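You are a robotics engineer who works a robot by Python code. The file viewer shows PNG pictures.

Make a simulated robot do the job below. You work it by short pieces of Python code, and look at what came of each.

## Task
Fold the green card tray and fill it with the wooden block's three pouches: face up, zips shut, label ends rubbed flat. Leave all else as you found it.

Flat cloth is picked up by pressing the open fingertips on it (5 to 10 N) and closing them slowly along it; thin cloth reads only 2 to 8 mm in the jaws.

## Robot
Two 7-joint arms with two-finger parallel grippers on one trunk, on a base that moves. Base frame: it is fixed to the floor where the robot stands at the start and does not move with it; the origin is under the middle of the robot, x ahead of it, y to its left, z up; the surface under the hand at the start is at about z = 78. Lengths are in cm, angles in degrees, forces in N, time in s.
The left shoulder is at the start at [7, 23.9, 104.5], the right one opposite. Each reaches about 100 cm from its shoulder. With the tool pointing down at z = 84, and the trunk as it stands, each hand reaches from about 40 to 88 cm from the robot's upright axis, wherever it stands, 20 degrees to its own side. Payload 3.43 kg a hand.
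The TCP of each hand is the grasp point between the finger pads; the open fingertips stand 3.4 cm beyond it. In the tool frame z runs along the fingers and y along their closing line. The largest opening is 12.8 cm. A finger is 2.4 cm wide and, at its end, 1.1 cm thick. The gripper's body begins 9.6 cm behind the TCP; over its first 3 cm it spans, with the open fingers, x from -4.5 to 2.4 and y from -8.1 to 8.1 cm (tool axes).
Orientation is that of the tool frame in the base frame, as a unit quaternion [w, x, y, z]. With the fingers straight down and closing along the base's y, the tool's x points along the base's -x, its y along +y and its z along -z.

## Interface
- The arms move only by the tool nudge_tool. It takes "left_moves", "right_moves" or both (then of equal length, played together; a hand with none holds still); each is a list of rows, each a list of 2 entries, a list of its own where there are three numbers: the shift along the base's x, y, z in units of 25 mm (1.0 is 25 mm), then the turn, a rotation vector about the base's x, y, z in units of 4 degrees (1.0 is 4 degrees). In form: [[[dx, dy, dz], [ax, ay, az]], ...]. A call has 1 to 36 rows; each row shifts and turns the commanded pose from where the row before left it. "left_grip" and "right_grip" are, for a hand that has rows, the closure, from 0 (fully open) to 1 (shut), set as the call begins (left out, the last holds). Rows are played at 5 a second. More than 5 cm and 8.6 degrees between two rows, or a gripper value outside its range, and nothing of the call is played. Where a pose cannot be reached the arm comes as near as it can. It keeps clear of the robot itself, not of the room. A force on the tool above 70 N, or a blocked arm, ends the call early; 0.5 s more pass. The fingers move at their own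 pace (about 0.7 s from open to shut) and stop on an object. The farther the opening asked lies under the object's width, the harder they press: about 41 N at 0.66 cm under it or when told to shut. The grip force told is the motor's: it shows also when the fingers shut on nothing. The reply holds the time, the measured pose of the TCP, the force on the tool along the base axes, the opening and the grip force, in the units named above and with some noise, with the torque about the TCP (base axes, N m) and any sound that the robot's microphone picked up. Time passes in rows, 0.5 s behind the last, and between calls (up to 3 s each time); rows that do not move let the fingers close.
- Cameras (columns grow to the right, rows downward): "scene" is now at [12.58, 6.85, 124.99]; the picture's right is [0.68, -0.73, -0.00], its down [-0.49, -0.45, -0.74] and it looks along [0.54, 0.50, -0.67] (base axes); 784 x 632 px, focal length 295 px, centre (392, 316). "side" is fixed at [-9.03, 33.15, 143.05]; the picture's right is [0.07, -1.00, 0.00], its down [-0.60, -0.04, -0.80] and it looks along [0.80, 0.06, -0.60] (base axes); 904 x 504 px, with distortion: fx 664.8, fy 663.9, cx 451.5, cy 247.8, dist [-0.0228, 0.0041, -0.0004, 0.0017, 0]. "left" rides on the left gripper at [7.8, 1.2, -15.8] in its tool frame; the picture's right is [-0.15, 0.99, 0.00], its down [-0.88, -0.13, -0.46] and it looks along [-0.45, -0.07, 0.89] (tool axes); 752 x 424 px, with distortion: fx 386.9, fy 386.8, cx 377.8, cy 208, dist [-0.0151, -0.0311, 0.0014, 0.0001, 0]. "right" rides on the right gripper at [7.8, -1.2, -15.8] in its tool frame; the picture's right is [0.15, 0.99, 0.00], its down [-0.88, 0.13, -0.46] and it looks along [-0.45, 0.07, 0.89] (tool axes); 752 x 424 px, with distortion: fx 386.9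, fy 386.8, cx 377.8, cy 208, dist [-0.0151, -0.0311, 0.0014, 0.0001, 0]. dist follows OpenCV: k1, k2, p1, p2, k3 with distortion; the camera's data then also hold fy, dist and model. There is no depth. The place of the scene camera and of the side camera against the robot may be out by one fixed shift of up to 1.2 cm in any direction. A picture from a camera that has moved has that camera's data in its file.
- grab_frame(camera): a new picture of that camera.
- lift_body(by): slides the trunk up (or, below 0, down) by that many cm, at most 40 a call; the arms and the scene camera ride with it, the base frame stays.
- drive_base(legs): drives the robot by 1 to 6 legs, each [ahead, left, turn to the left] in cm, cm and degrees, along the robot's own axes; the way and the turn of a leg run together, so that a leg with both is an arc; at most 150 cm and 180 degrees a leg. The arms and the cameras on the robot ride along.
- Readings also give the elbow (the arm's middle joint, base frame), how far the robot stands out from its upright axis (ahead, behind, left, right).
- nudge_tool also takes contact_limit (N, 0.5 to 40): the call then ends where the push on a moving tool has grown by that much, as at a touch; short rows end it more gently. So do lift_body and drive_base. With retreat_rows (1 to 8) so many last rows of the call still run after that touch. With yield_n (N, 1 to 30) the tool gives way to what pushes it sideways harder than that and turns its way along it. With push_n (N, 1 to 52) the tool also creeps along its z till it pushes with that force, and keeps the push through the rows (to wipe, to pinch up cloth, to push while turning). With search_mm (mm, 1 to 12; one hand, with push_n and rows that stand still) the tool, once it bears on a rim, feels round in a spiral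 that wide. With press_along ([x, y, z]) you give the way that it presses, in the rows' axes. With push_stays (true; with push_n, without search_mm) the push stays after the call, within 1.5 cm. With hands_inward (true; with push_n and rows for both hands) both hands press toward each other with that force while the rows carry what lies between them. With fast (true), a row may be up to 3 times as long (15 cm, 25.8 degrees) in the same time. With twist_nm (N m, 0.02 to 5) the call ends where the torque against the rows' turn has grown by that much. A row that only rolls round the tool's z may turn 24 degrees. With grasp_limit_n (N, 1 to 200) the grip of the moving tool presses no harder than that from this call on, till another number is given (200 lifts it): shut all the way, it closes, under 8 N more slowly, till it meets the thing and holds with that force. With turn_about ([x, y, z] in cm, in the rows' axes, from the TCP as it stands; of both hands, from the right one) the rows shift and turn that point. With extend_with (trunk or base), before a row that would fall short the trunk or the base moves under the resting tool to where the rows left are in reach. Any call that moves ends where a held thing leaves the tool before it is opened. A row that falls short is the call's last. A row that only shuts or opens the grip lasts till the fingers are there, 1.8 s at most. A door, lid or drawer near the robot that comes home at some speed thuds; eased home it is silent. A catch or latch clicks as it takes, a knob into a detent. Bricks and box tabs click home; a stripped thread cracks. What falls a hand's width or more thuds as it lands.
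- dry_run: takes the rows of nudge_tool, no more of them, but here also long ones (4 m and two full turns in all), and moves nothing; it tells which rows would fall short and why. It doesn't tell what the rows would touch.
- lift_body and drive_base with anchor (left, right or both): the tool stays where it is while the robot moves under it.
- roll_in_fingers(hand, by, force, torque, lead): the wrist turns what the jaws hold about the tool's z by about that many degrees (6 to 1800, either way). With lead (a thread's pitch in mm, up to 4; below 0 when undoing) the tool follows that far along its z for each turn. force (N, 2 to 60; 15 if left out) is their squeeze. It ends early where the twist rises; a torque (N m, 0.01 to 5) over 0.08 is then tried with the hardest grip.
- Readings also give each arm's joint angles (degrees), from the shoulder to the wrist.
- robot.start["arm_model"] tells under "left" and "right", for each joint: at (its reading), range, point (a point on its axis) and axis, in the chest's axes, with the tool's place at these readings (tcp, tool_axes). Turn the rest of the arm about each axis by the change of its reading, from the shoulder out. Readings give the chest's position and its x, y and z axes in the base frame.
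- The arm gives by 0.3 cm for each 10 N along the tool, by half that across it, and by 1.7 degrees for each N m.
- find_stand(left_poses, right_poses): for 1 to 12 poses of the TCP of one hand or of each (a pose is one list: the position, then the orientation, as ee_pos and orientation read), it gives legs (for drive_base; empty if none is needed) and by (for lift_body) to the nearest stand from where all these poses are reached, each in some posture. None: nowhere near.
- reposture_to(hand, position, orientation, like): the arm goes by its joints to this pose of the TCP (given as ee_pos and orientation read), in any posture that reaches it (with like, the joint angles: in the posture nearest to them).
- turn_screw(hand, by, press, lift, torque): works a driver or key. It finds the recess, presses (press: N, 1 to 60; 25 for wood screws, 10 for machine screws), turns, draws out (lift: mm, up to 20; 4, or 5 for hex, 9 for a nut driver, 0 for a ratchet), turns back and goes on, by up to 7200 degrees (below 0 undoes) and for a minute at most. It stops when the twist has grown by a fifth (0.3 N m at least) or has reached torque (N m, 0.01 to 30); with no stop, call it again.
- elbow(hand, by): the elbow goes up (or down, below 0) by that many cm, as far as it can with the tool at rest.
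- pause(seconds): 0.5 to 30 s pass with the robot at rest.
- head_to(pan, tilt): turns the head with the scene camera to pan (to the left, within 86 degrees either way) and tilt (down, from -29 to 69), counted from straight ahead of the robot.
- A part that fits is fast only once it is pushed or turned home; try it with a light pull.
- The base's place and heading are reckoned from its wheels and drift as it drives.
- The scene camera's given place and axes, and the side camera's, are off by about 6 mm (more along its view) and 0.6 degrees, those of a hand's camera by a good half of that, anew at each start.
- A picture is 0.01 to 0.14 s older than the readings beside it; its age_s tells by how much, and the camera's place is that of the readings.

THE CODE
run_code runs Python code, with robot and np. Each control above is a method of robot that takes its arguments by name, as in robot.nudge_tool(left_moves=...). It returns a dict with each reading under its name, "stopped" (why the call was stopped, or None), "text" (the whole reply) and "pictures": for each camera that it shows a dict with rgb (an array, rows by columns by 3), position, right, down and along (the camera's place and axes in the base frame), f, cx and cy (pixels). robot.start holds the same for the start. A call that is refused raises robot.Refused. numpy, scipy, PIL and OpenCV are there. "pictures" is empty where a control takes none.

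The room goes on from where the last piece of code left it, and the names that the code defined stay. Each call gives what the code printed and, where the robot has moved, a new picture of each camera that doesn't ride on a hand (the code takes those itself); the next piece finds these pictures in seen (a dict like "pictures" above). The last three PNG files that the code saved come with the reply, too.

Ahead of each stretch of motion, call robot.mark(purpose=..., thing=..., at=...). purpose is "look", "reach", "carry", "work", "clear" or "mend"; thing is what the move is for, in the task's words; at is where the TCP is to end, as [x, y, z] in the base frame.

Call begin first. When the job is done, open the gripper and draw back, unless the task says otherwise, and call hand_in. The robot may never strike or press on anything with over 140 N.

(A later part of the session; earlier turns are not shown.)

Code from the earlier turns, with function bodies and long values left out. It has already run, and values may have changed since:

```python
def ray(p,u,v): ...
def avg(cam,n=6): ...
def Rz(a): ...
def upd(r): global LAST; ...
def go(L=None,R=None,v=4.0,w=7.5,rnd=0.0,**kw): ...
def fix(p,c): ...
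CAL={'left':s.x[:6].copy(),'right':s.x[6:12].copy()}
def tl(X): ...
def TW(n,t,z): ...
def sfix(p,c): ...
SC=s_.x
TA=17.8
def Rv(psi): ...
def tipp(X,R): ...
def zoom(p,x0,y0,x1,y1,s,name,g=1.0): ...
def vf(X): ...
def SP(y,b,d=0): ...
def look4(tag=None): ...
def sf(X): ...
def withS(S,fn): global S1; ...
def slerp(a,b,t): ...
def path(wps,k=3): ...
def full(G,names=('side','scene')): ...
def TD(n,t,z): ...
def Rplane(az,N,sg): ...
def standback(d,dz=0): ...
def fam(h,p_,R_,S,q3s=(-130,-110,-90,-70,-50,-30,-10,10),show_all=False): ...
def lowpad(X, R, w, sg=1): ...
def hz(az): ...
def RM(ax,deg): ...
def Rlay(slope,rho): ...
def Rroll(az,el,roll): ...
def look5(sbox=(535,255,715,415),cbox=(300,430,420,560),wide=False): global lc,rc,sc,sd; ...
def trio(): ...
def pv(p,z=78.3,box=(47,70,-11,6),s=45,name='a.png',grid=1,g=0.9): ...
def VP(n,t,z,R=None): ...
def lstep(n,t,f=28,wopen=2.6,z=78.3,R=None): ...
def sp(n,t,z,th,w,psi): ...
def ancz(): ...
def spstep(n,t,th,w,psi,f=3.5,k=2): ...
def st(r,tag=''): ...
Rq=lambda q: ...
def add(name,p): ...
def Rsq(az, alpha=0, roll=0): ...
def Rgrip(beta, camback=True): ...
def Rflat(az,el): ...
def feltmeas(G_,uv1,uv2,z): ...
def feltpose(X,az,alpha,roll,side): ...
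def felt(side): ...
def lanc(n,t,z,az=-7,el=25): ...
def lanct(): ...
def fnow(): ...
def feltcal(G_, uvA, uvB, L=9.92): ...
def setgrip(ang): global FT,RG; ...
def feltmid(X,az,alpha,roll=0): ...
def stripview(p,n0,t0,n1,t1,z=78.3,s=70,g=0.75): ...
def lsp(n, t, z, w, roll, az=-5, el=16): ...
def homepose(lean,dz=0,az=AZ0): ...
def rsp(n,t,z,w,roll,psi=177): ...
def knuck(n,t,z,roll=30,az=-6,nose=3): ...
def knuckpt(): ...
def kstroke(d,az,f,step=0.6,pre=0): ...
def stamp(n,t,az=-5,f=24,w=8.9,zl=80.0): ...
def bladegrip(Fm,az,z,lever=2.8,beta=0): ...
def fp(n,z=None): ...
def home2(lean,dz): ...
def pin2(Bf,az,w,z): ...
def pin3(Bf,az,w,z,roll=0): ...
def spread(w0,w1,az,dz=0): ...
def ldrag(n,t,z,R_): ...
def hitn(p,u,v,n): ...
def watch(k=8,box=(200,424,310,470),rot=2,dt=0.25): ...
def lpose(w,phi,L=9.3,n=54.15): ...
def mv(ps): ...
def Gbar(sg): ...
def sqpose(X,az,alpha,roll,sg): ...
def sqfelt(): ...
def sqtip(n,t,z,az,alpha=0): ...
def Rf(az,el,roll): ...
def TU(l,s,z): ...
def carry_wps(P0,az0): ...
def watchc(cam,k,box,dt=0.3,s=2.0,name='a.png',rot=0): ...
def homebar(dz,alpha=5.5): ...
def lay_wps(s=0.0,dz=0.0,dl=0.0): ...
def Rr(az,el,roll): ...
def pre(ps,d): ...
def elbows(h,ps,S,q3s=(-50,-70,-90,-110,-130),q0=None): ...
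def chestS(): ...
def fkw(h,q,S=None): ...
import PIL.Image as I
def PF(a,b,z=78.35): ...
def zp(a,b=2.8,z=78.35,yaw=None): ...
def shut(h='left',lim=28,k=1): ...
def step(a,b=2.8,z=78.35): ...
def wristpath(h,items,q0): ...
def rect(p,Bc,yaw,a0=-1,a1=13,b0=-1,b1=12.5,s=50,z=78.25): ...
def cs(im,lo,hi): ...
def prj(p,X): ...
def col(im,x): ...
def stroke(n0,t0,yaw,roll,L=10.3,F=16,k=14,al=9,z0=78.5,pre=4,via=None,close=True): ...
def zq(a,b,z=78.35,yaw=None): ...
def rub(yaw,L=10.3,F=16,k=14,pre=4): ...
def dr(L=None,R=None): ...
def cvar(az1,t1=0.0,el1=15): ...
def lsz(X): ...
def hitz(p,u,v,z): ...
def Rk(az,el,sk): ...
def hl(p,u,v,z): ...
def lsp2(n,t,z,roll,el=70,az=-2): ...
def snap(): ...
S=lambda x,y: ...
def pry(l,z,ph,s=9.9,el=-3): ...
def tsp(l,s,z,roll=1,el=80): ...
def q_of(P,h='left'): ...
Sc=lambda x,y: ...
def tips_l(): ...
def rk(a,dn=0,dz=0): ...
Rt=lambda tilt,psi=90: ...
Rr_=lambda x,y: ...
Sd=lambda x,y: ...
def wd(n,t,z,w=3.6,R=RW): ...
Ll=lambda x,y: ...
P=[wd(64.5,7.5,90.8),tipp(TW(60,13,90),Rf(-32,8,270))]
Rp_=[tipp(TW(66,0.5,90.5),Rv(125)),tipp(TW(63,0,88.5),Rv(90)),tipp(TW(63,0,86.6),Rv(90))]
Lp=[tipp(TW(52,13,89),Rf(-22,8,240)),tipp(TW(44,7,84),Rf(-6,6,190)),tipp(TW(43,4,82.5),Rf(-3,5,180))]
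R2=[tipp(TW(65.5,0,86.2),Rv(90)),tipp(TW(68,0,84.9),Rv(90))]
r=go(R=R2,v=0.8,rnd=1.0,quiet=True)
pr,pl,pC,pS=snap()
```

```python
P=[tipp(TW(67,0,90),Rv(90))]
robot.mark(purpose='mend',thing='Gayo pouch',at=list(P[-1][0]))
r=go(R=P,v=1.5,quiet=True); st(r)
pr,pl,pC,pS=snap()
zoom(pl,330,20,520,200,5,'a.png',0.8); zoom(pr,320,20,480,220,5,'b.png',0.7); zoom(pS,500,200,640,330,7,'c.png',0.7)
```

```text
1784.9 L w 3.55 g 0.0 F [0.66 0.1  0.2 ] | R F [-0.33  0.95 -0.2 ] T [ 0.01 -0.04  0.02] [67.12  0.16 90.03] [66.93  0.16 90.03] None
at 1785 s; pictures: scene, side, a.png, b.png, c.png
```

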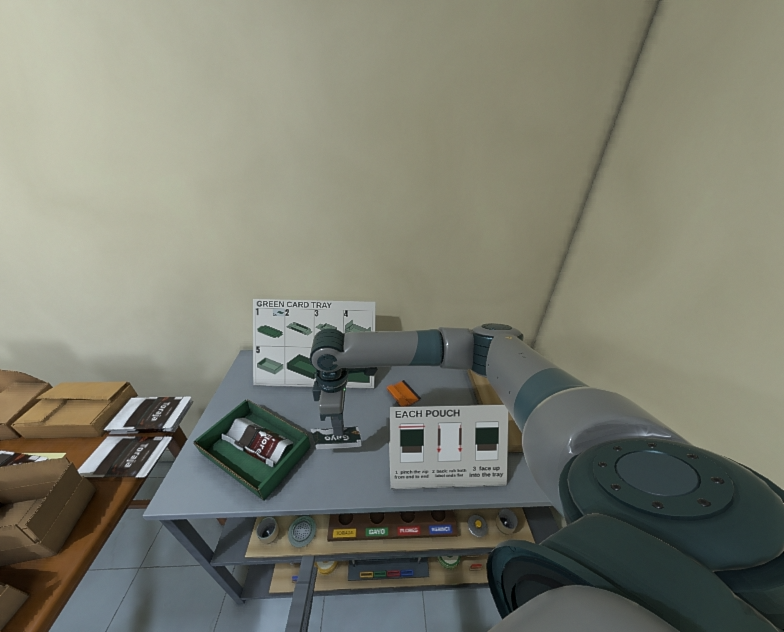

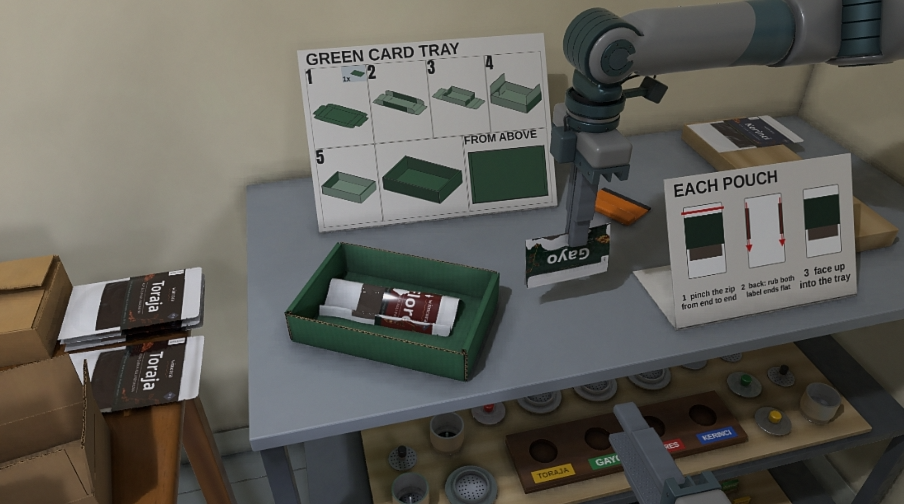

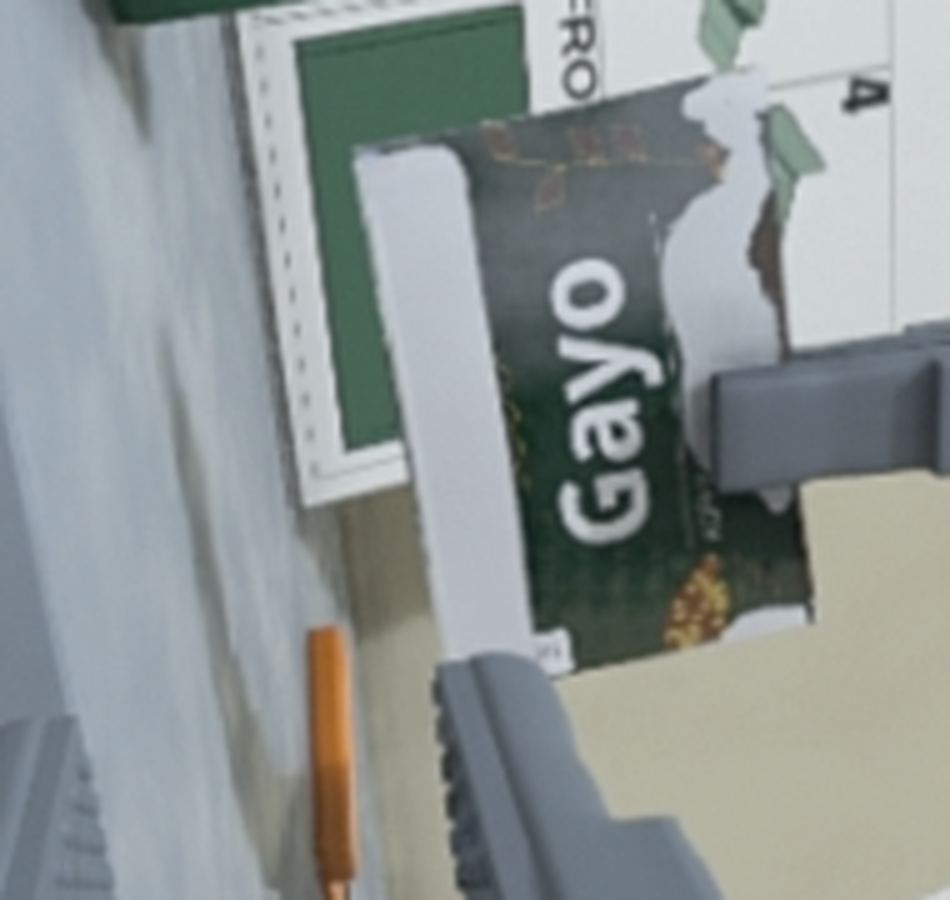

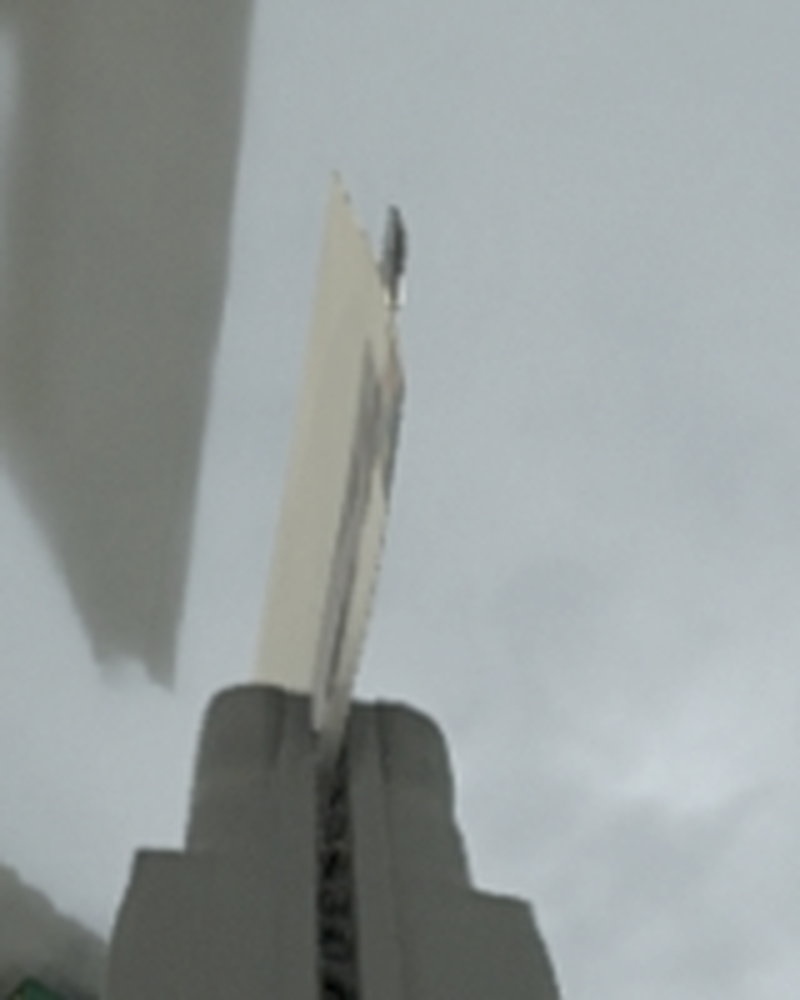

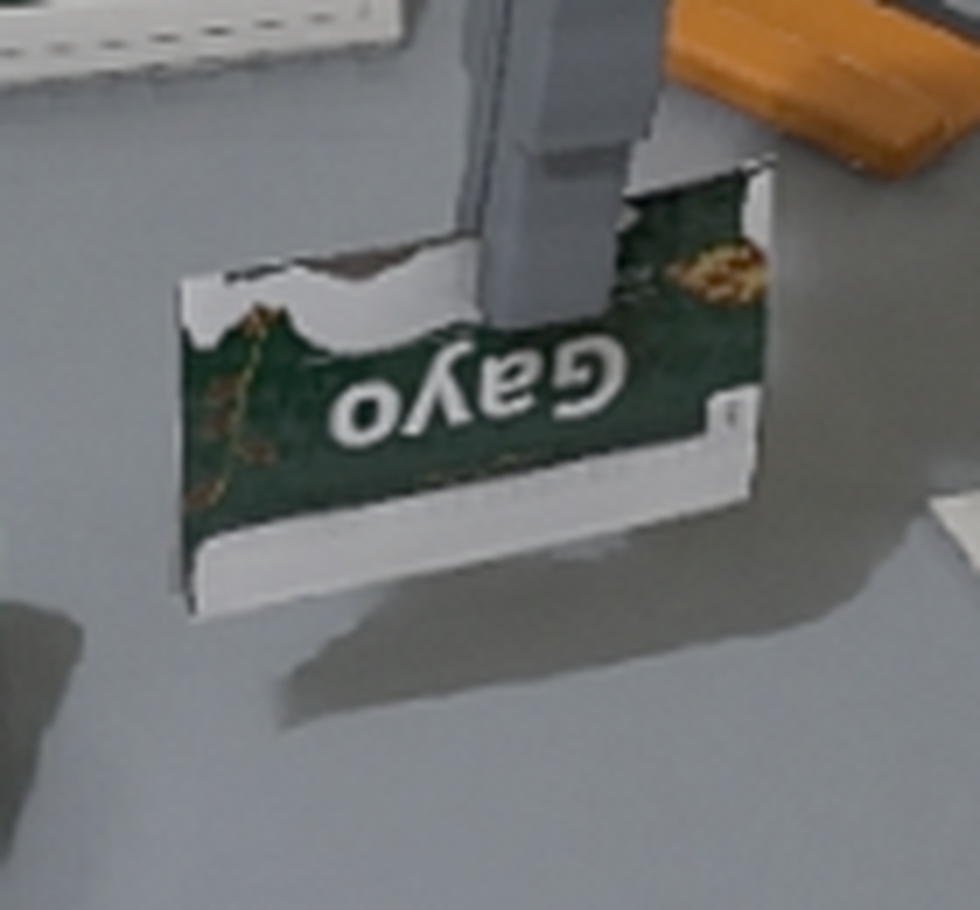

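```python
r=upd(robot.pause(seconds=6)); print(r['clock'])
pr=fix(robot.grab_frame(camera='right')['pictures']['right'],CAL['right']); zoom(pr,320,20,480,220,5,'b.png',0.7)
pl=fix(robot.grab_frame(camera='left')['pictures']['left'],CAL['left']); zoom(pl,330,20,520,200,5,'a.png',0.8)
print(np.round(Rz(TA).T@Rr(0,90,0),2),np.round(Rz(TA).T@Rv(90),2))
P=[tipp(TW(64,3,92),Rr(20,60,0)),tipp(TU(-15,1,90),Rr(50,25,0)),tipp(TU(-13.8,1,88),Rr(58.4,8,0)),tipp(TU(-13.8,1,84.3),Rr(58.4,14,0)),tipp(TU(-21,1,84.0),Rr(58.4,14,0))]
Lq=[tipp(TW(40,22,88),Rf(-20,5,180))]
print(dr(R=P,L=Lq)); q_of(P,'right')
```

```text
1790.9
[[ 0.   -0.27  0.  ]
 [-0.27 -0.    0.  ]
 [ 0.   -0.96 -1.  ]] [[ 0. -1.  0.]
 [-1.  0.  0.]
 [ 0.  0. -1.]]
every row is in reach
p0       [ 60.  42. -87. 126.  33. -94.   8.] e 0.00 mg 17 elbow [ 65. -32. 117.] wrist [ 51.  -2. 115.]
p1       [  51.   41. -102.  120.  -23.  -70.    6.] e 0.00 mg 23 elbow [ 62. -34. 112.] wrist [ 46.  -6. 101.]
p2       [  47.   41. -107.  106.  -57.  -60.   27.] e 0.00 mg 37 elbow [ 60. -35. 110.] wrist [49. -9. 92.]
p3       [  47.   40. -108.  104.  -51.  -57.   26.] e 0.00 mg 38 elbow [ 61. -34. 109.] wrist [49. -9. 91.]
p4       [  43.   45. -110.  111.  -57.  -62.   26.] e 0.00 mg 32 elbow [ 59. -39. 109.] wrist [ 45. -15.  91.]
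at 1792 s; pictures: scene, side, b.png, a.png
```

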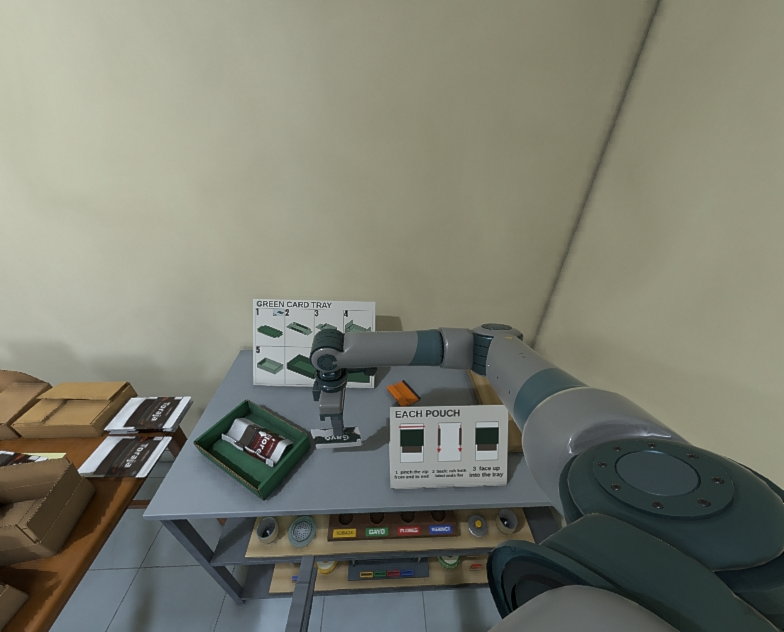

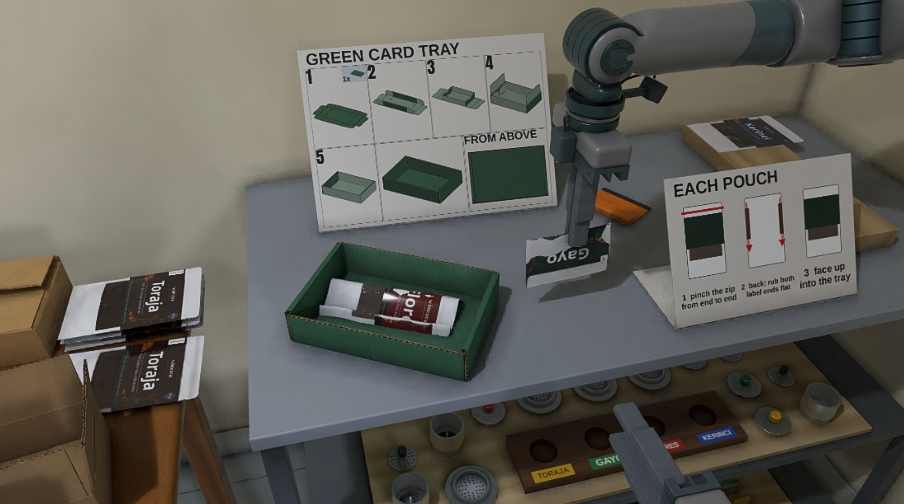

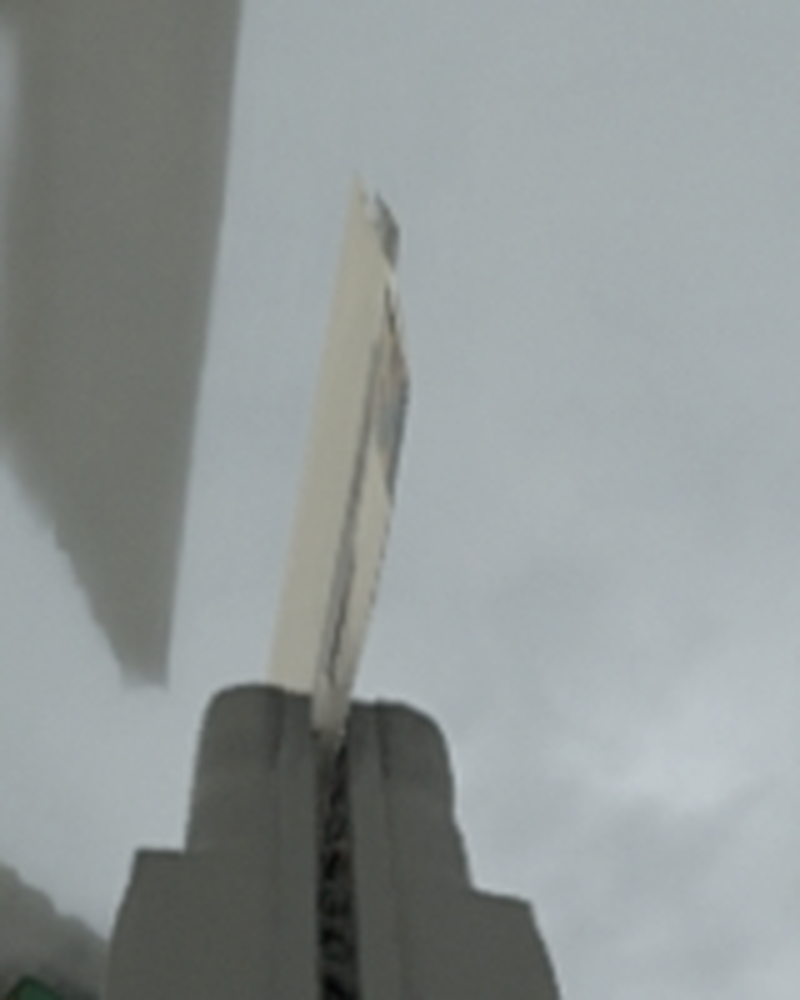

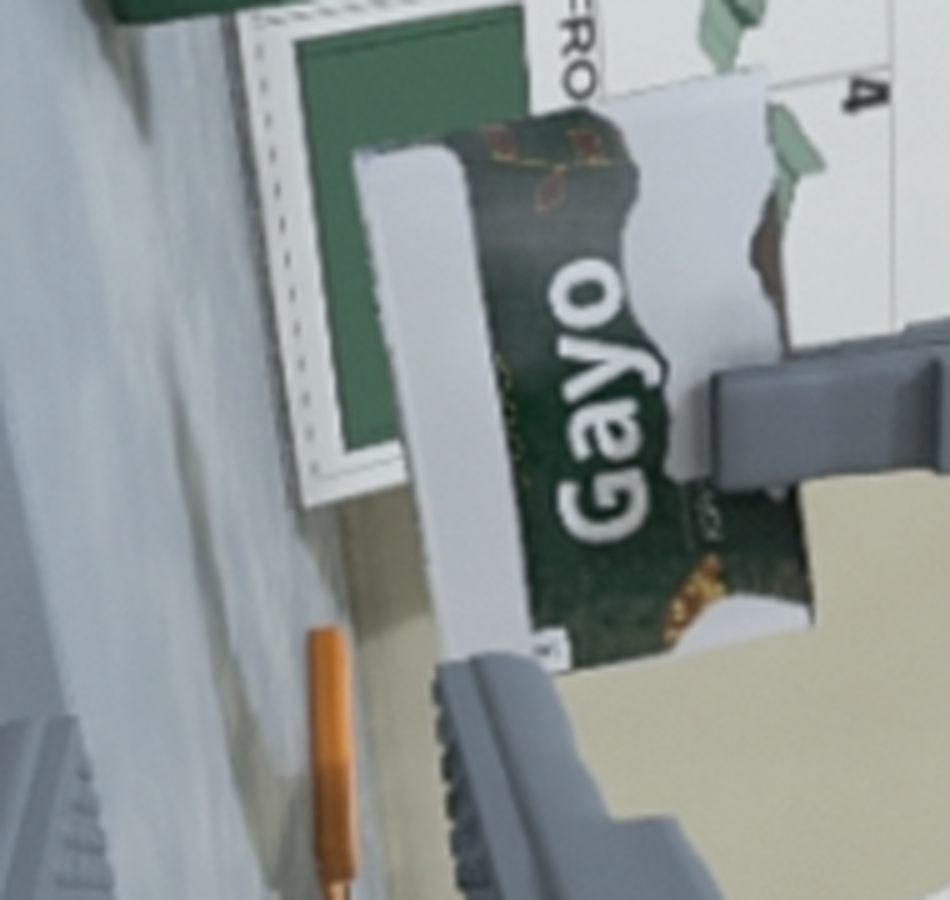

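```python
P=[tipp(TW(64,3,92),Rr(20,60,0)),tipp(TU(-15,1,90.5),Rr(50,25,0)),tipp(TU(-13.9,1,88),Rr(58.4,4,0))]
Lq=[tipp(TW(44,16,85),Rf(-4,4,180)),tipp(TW(47,27,86.5),Rf(-5,2,180))]
print(dr(R=P,L=Lq))
robot.mark(purpose='mend',thing='Gayo pouch',at=list(P[-1][0]))
r=go(L=Lq,R=P,v=2.0,w=6,rnd=2.0,quiet=True); st(r)
pr,pl,pC,pS=snap()
I.fromarray(pl['rgb']).save('a.png'); zoom(pr,280,20,520,260,4,'b.png',0.7); zoom(pS,400,230,600,400,5,'c.png',0.7)
```

```text
every row is in reach
 1796.7 L w 3.55 g 0.0 F [ 0.05  0.82 -0.7 ] | R F [-0.35  0.53 -0.6 ] T [-0.02 -0.03 -0.03] [62.75 13.69 88.11] [62.74 13.68 87.92] None
at 1797 s; pictures: scene, side, a.png, b.png, c.png
```

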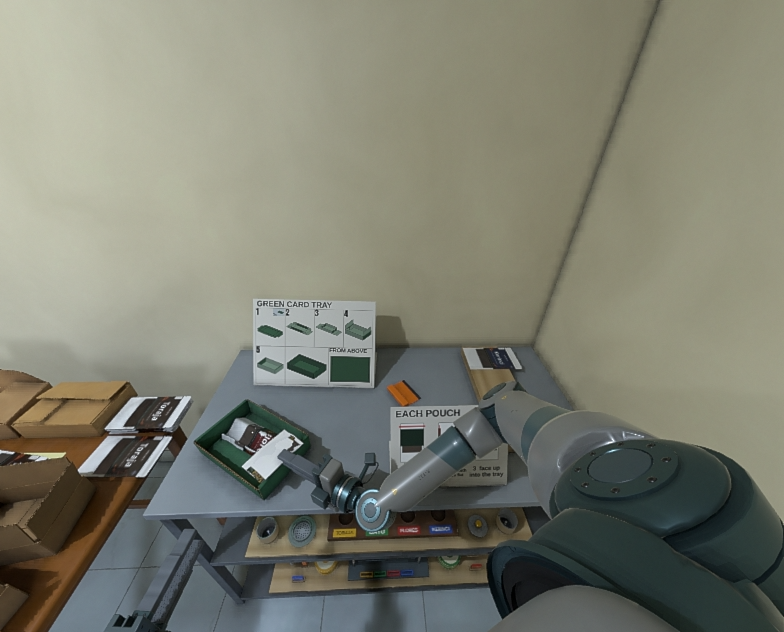

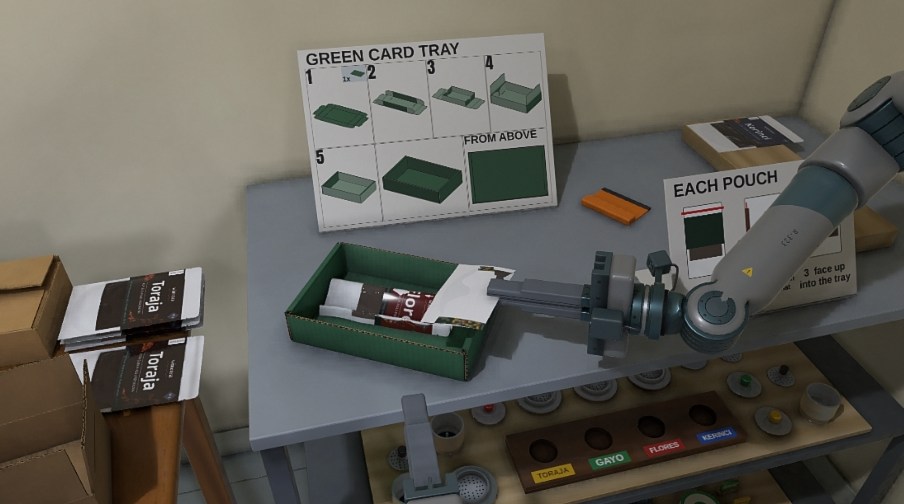

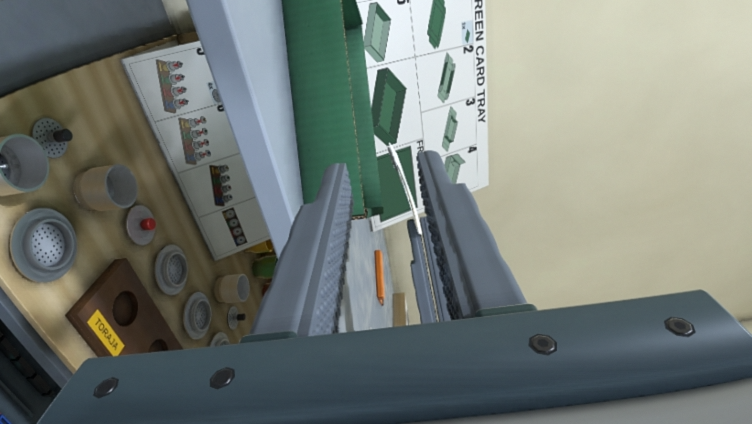

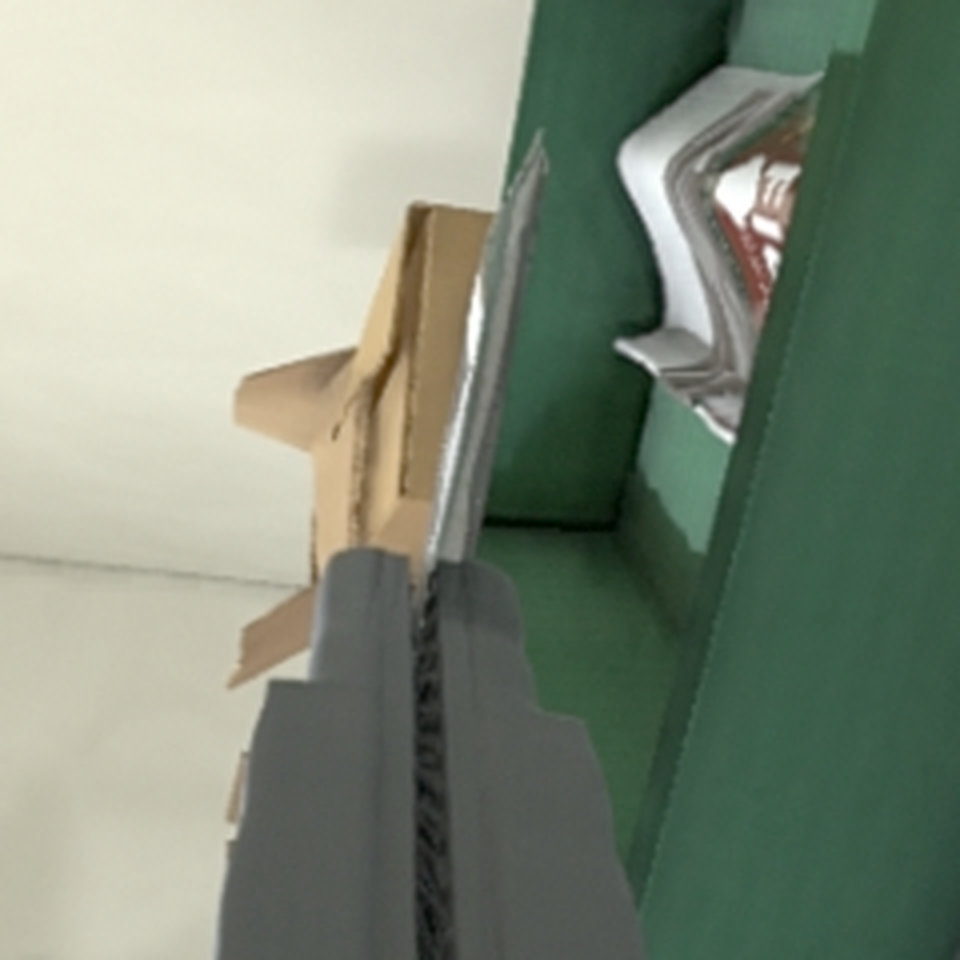

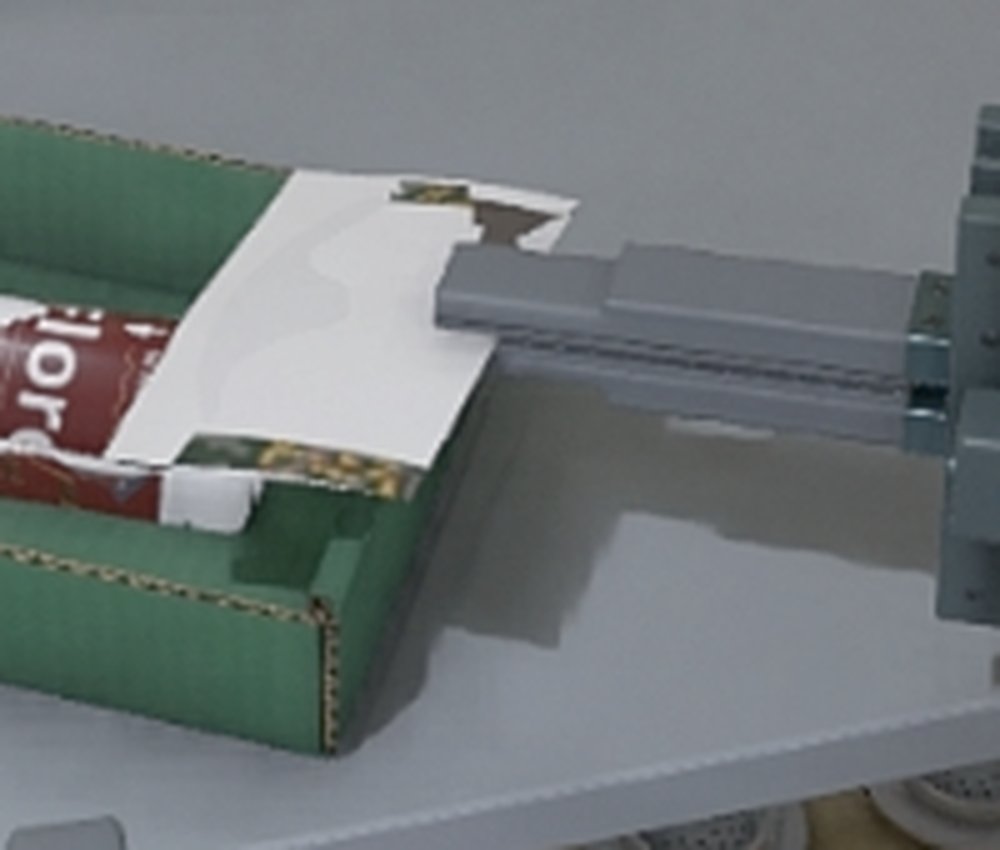

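```python
pl=fix(avg('left',5),CAL['left']); zoom(pl,360,130,440,250,10,'a.png',0.9)
pr=fix(avg('right',3),CAL['right']); zoom(pr,370,40,440,180,8,'b.png',0.8)
```

```text
at 1797 s; pictures: a.png, b.png
```

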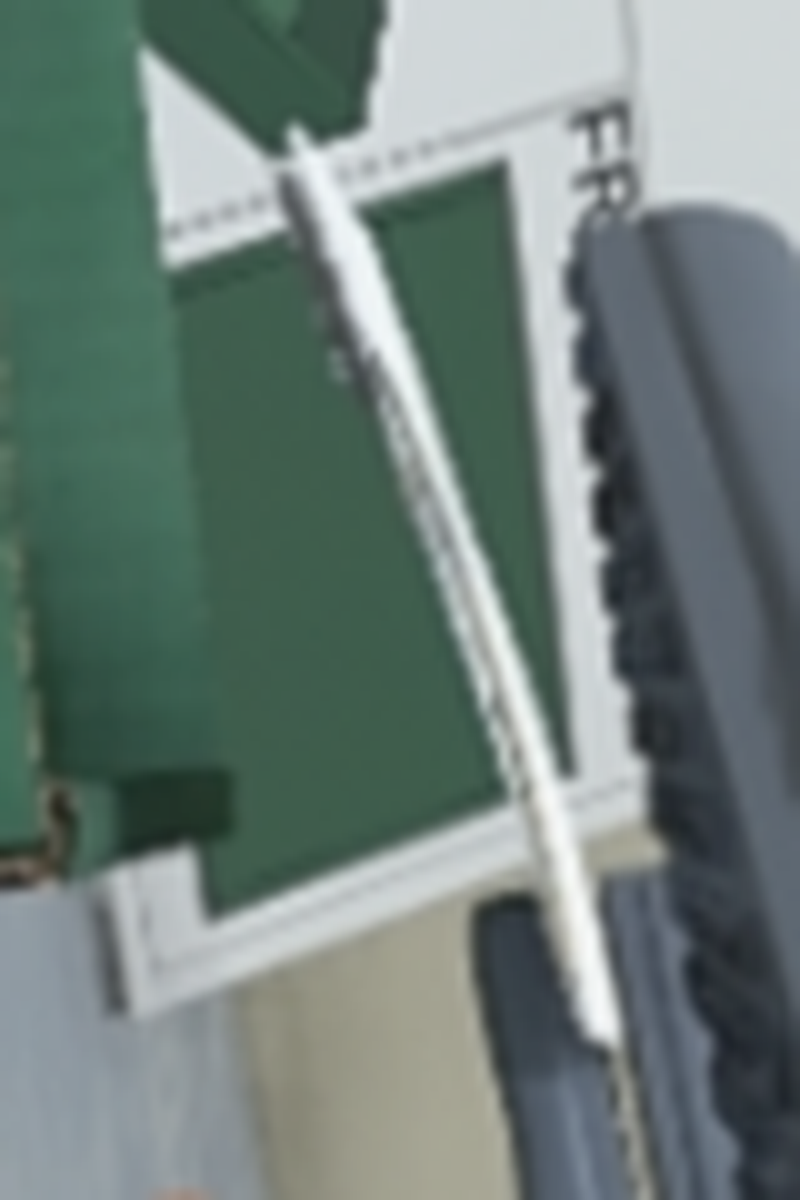

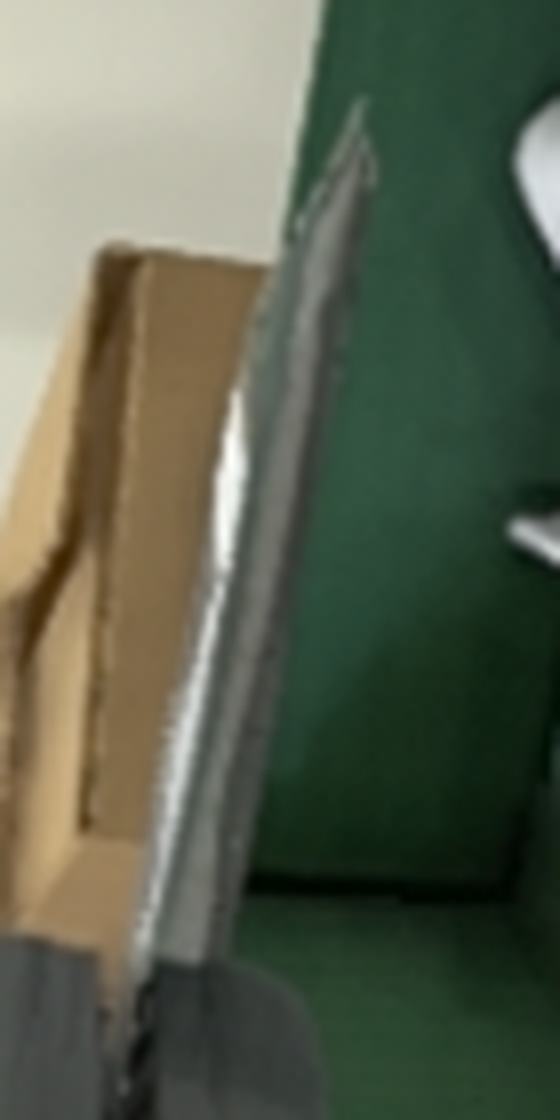

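```python
Rg=Rr(58.4,13,0)
P=[tipp(TU(-14.3,1,84.9),Rg),tipp(TU(-15,1,84.3),Rg),tipp(TU(-17.6,1,84.1),Rg)]
print(dr(R=P+[tipp(TU(-21,1,84.0),Rg)]))
robot.mark(purpose='mend',thing='Gayo pouch',at=list(tipp(TU(-21,1,84.0),Rg)[0]))
r=go(R=P,v=0.55,w=2.5,rnd=0.5,quiet=True,contact_limit=4); st(r)
pl=fix(avg('left',2),CAL['left']); zoom(pl,320,130,440,290,7,'a.png',0.8)
pS=avg('side',1); zoom(pS,400,230,600,400,5,'c.png',0.7)
```

```text
every row is in reach
 1799.9 L w 3.55 g 0.1 F [ 0.42 -0.98  0.  ] | R F [-0.13 -0.06 -0.3 ] T [-0.02  0.03  0.03] [60.7  10.47 84.16] [60.68 10.44 83.97] None
at 1800 s; pictures: scene, side, a.png, c.png
```

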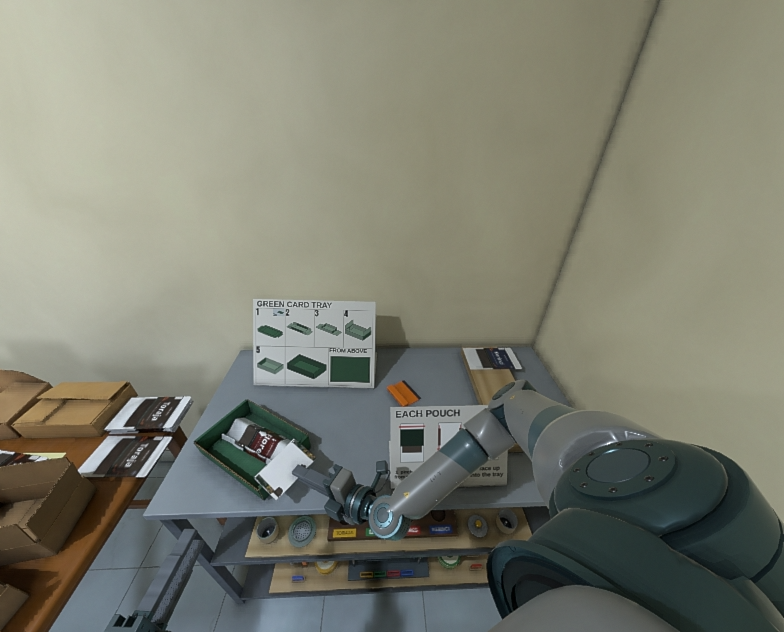

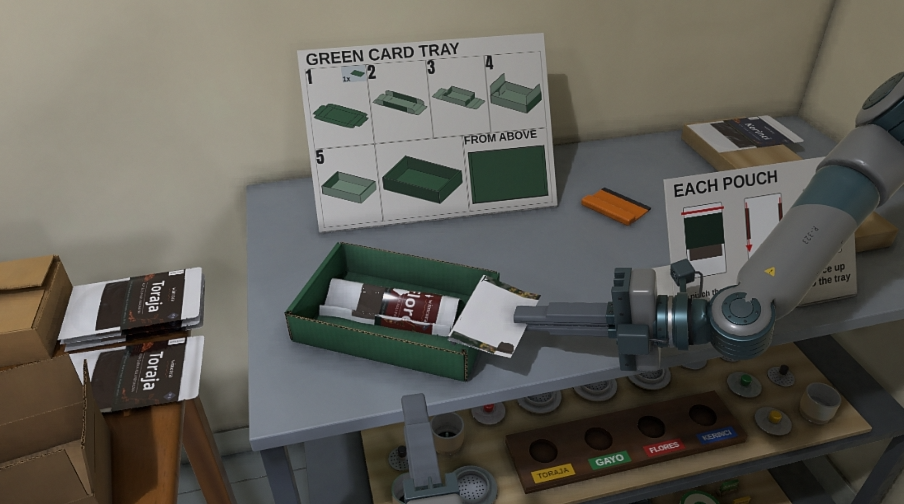

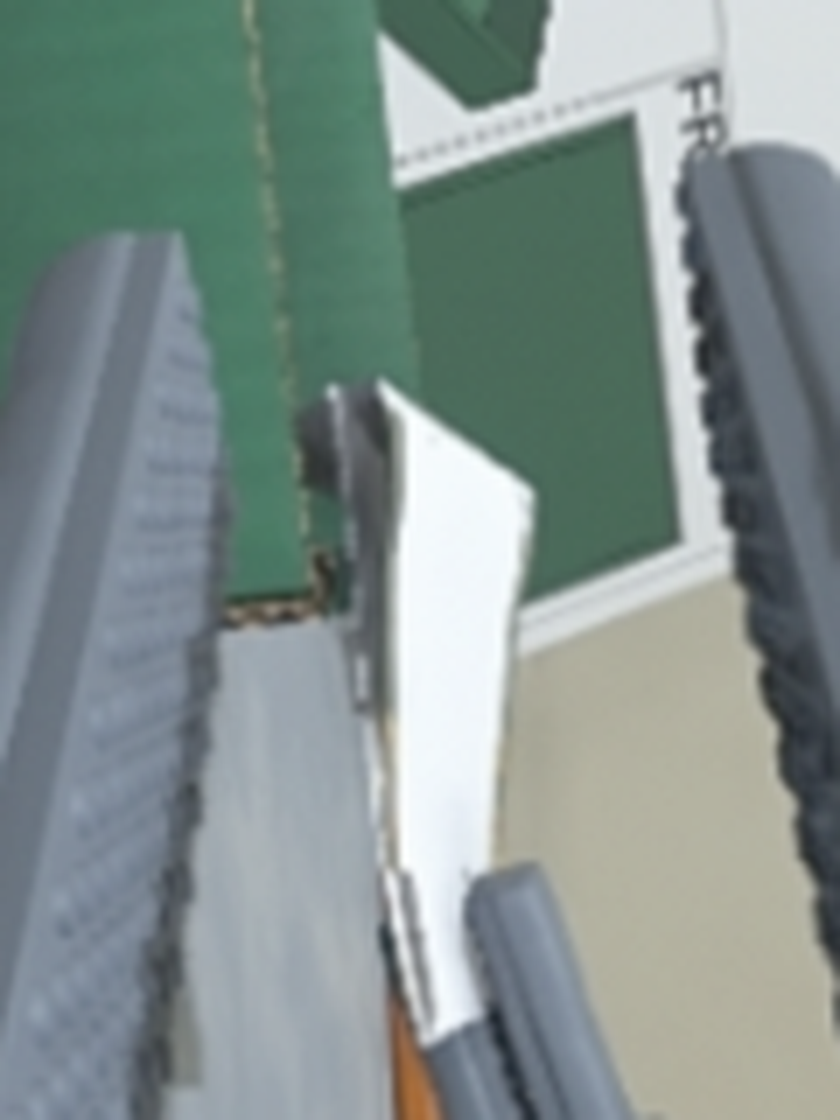

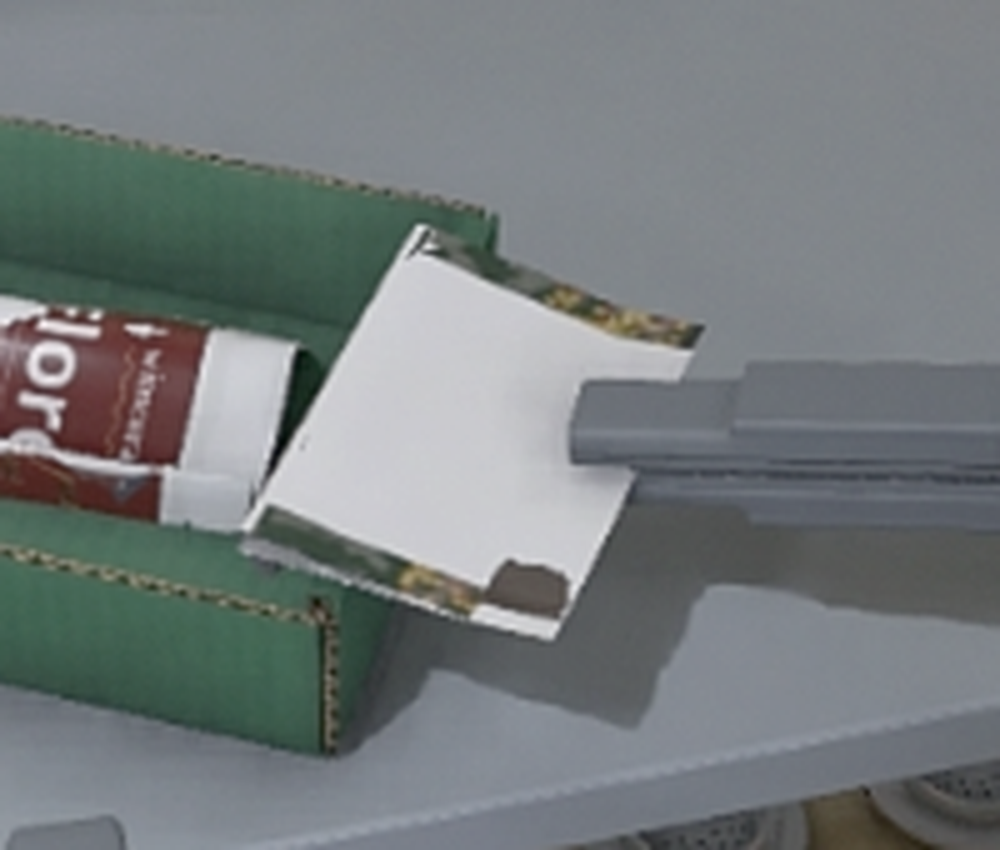

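```python
P=[tipp(TU(-19,1,83.5),Rg),tipp(TU(-20.6,1,83.3),Rg)]
r=go(R=P,v=0.5,rnd=0.5,quiet=True,contact_limit=4); st(r)
pl=fix(avg('left',2),CAL['left']); zoom(pl,320,130,440,320,6,'a.png',0.8)
pS=avg('side',1); zoom(pS,400,230,600,400,5,'c.png',0.7)
```

```text
1802.1 L w 3.55 g 0.0 F [ 0.03  0.1  -0.1 ] | R F [ 0.61 -0.4   0.3 ] T [-0.01 -0.01  0.02] [59.14  7.9  83.22] [59.12  7.86 83.03] None
at 1803 s; pictures: scene, side, a.png, c.png
```

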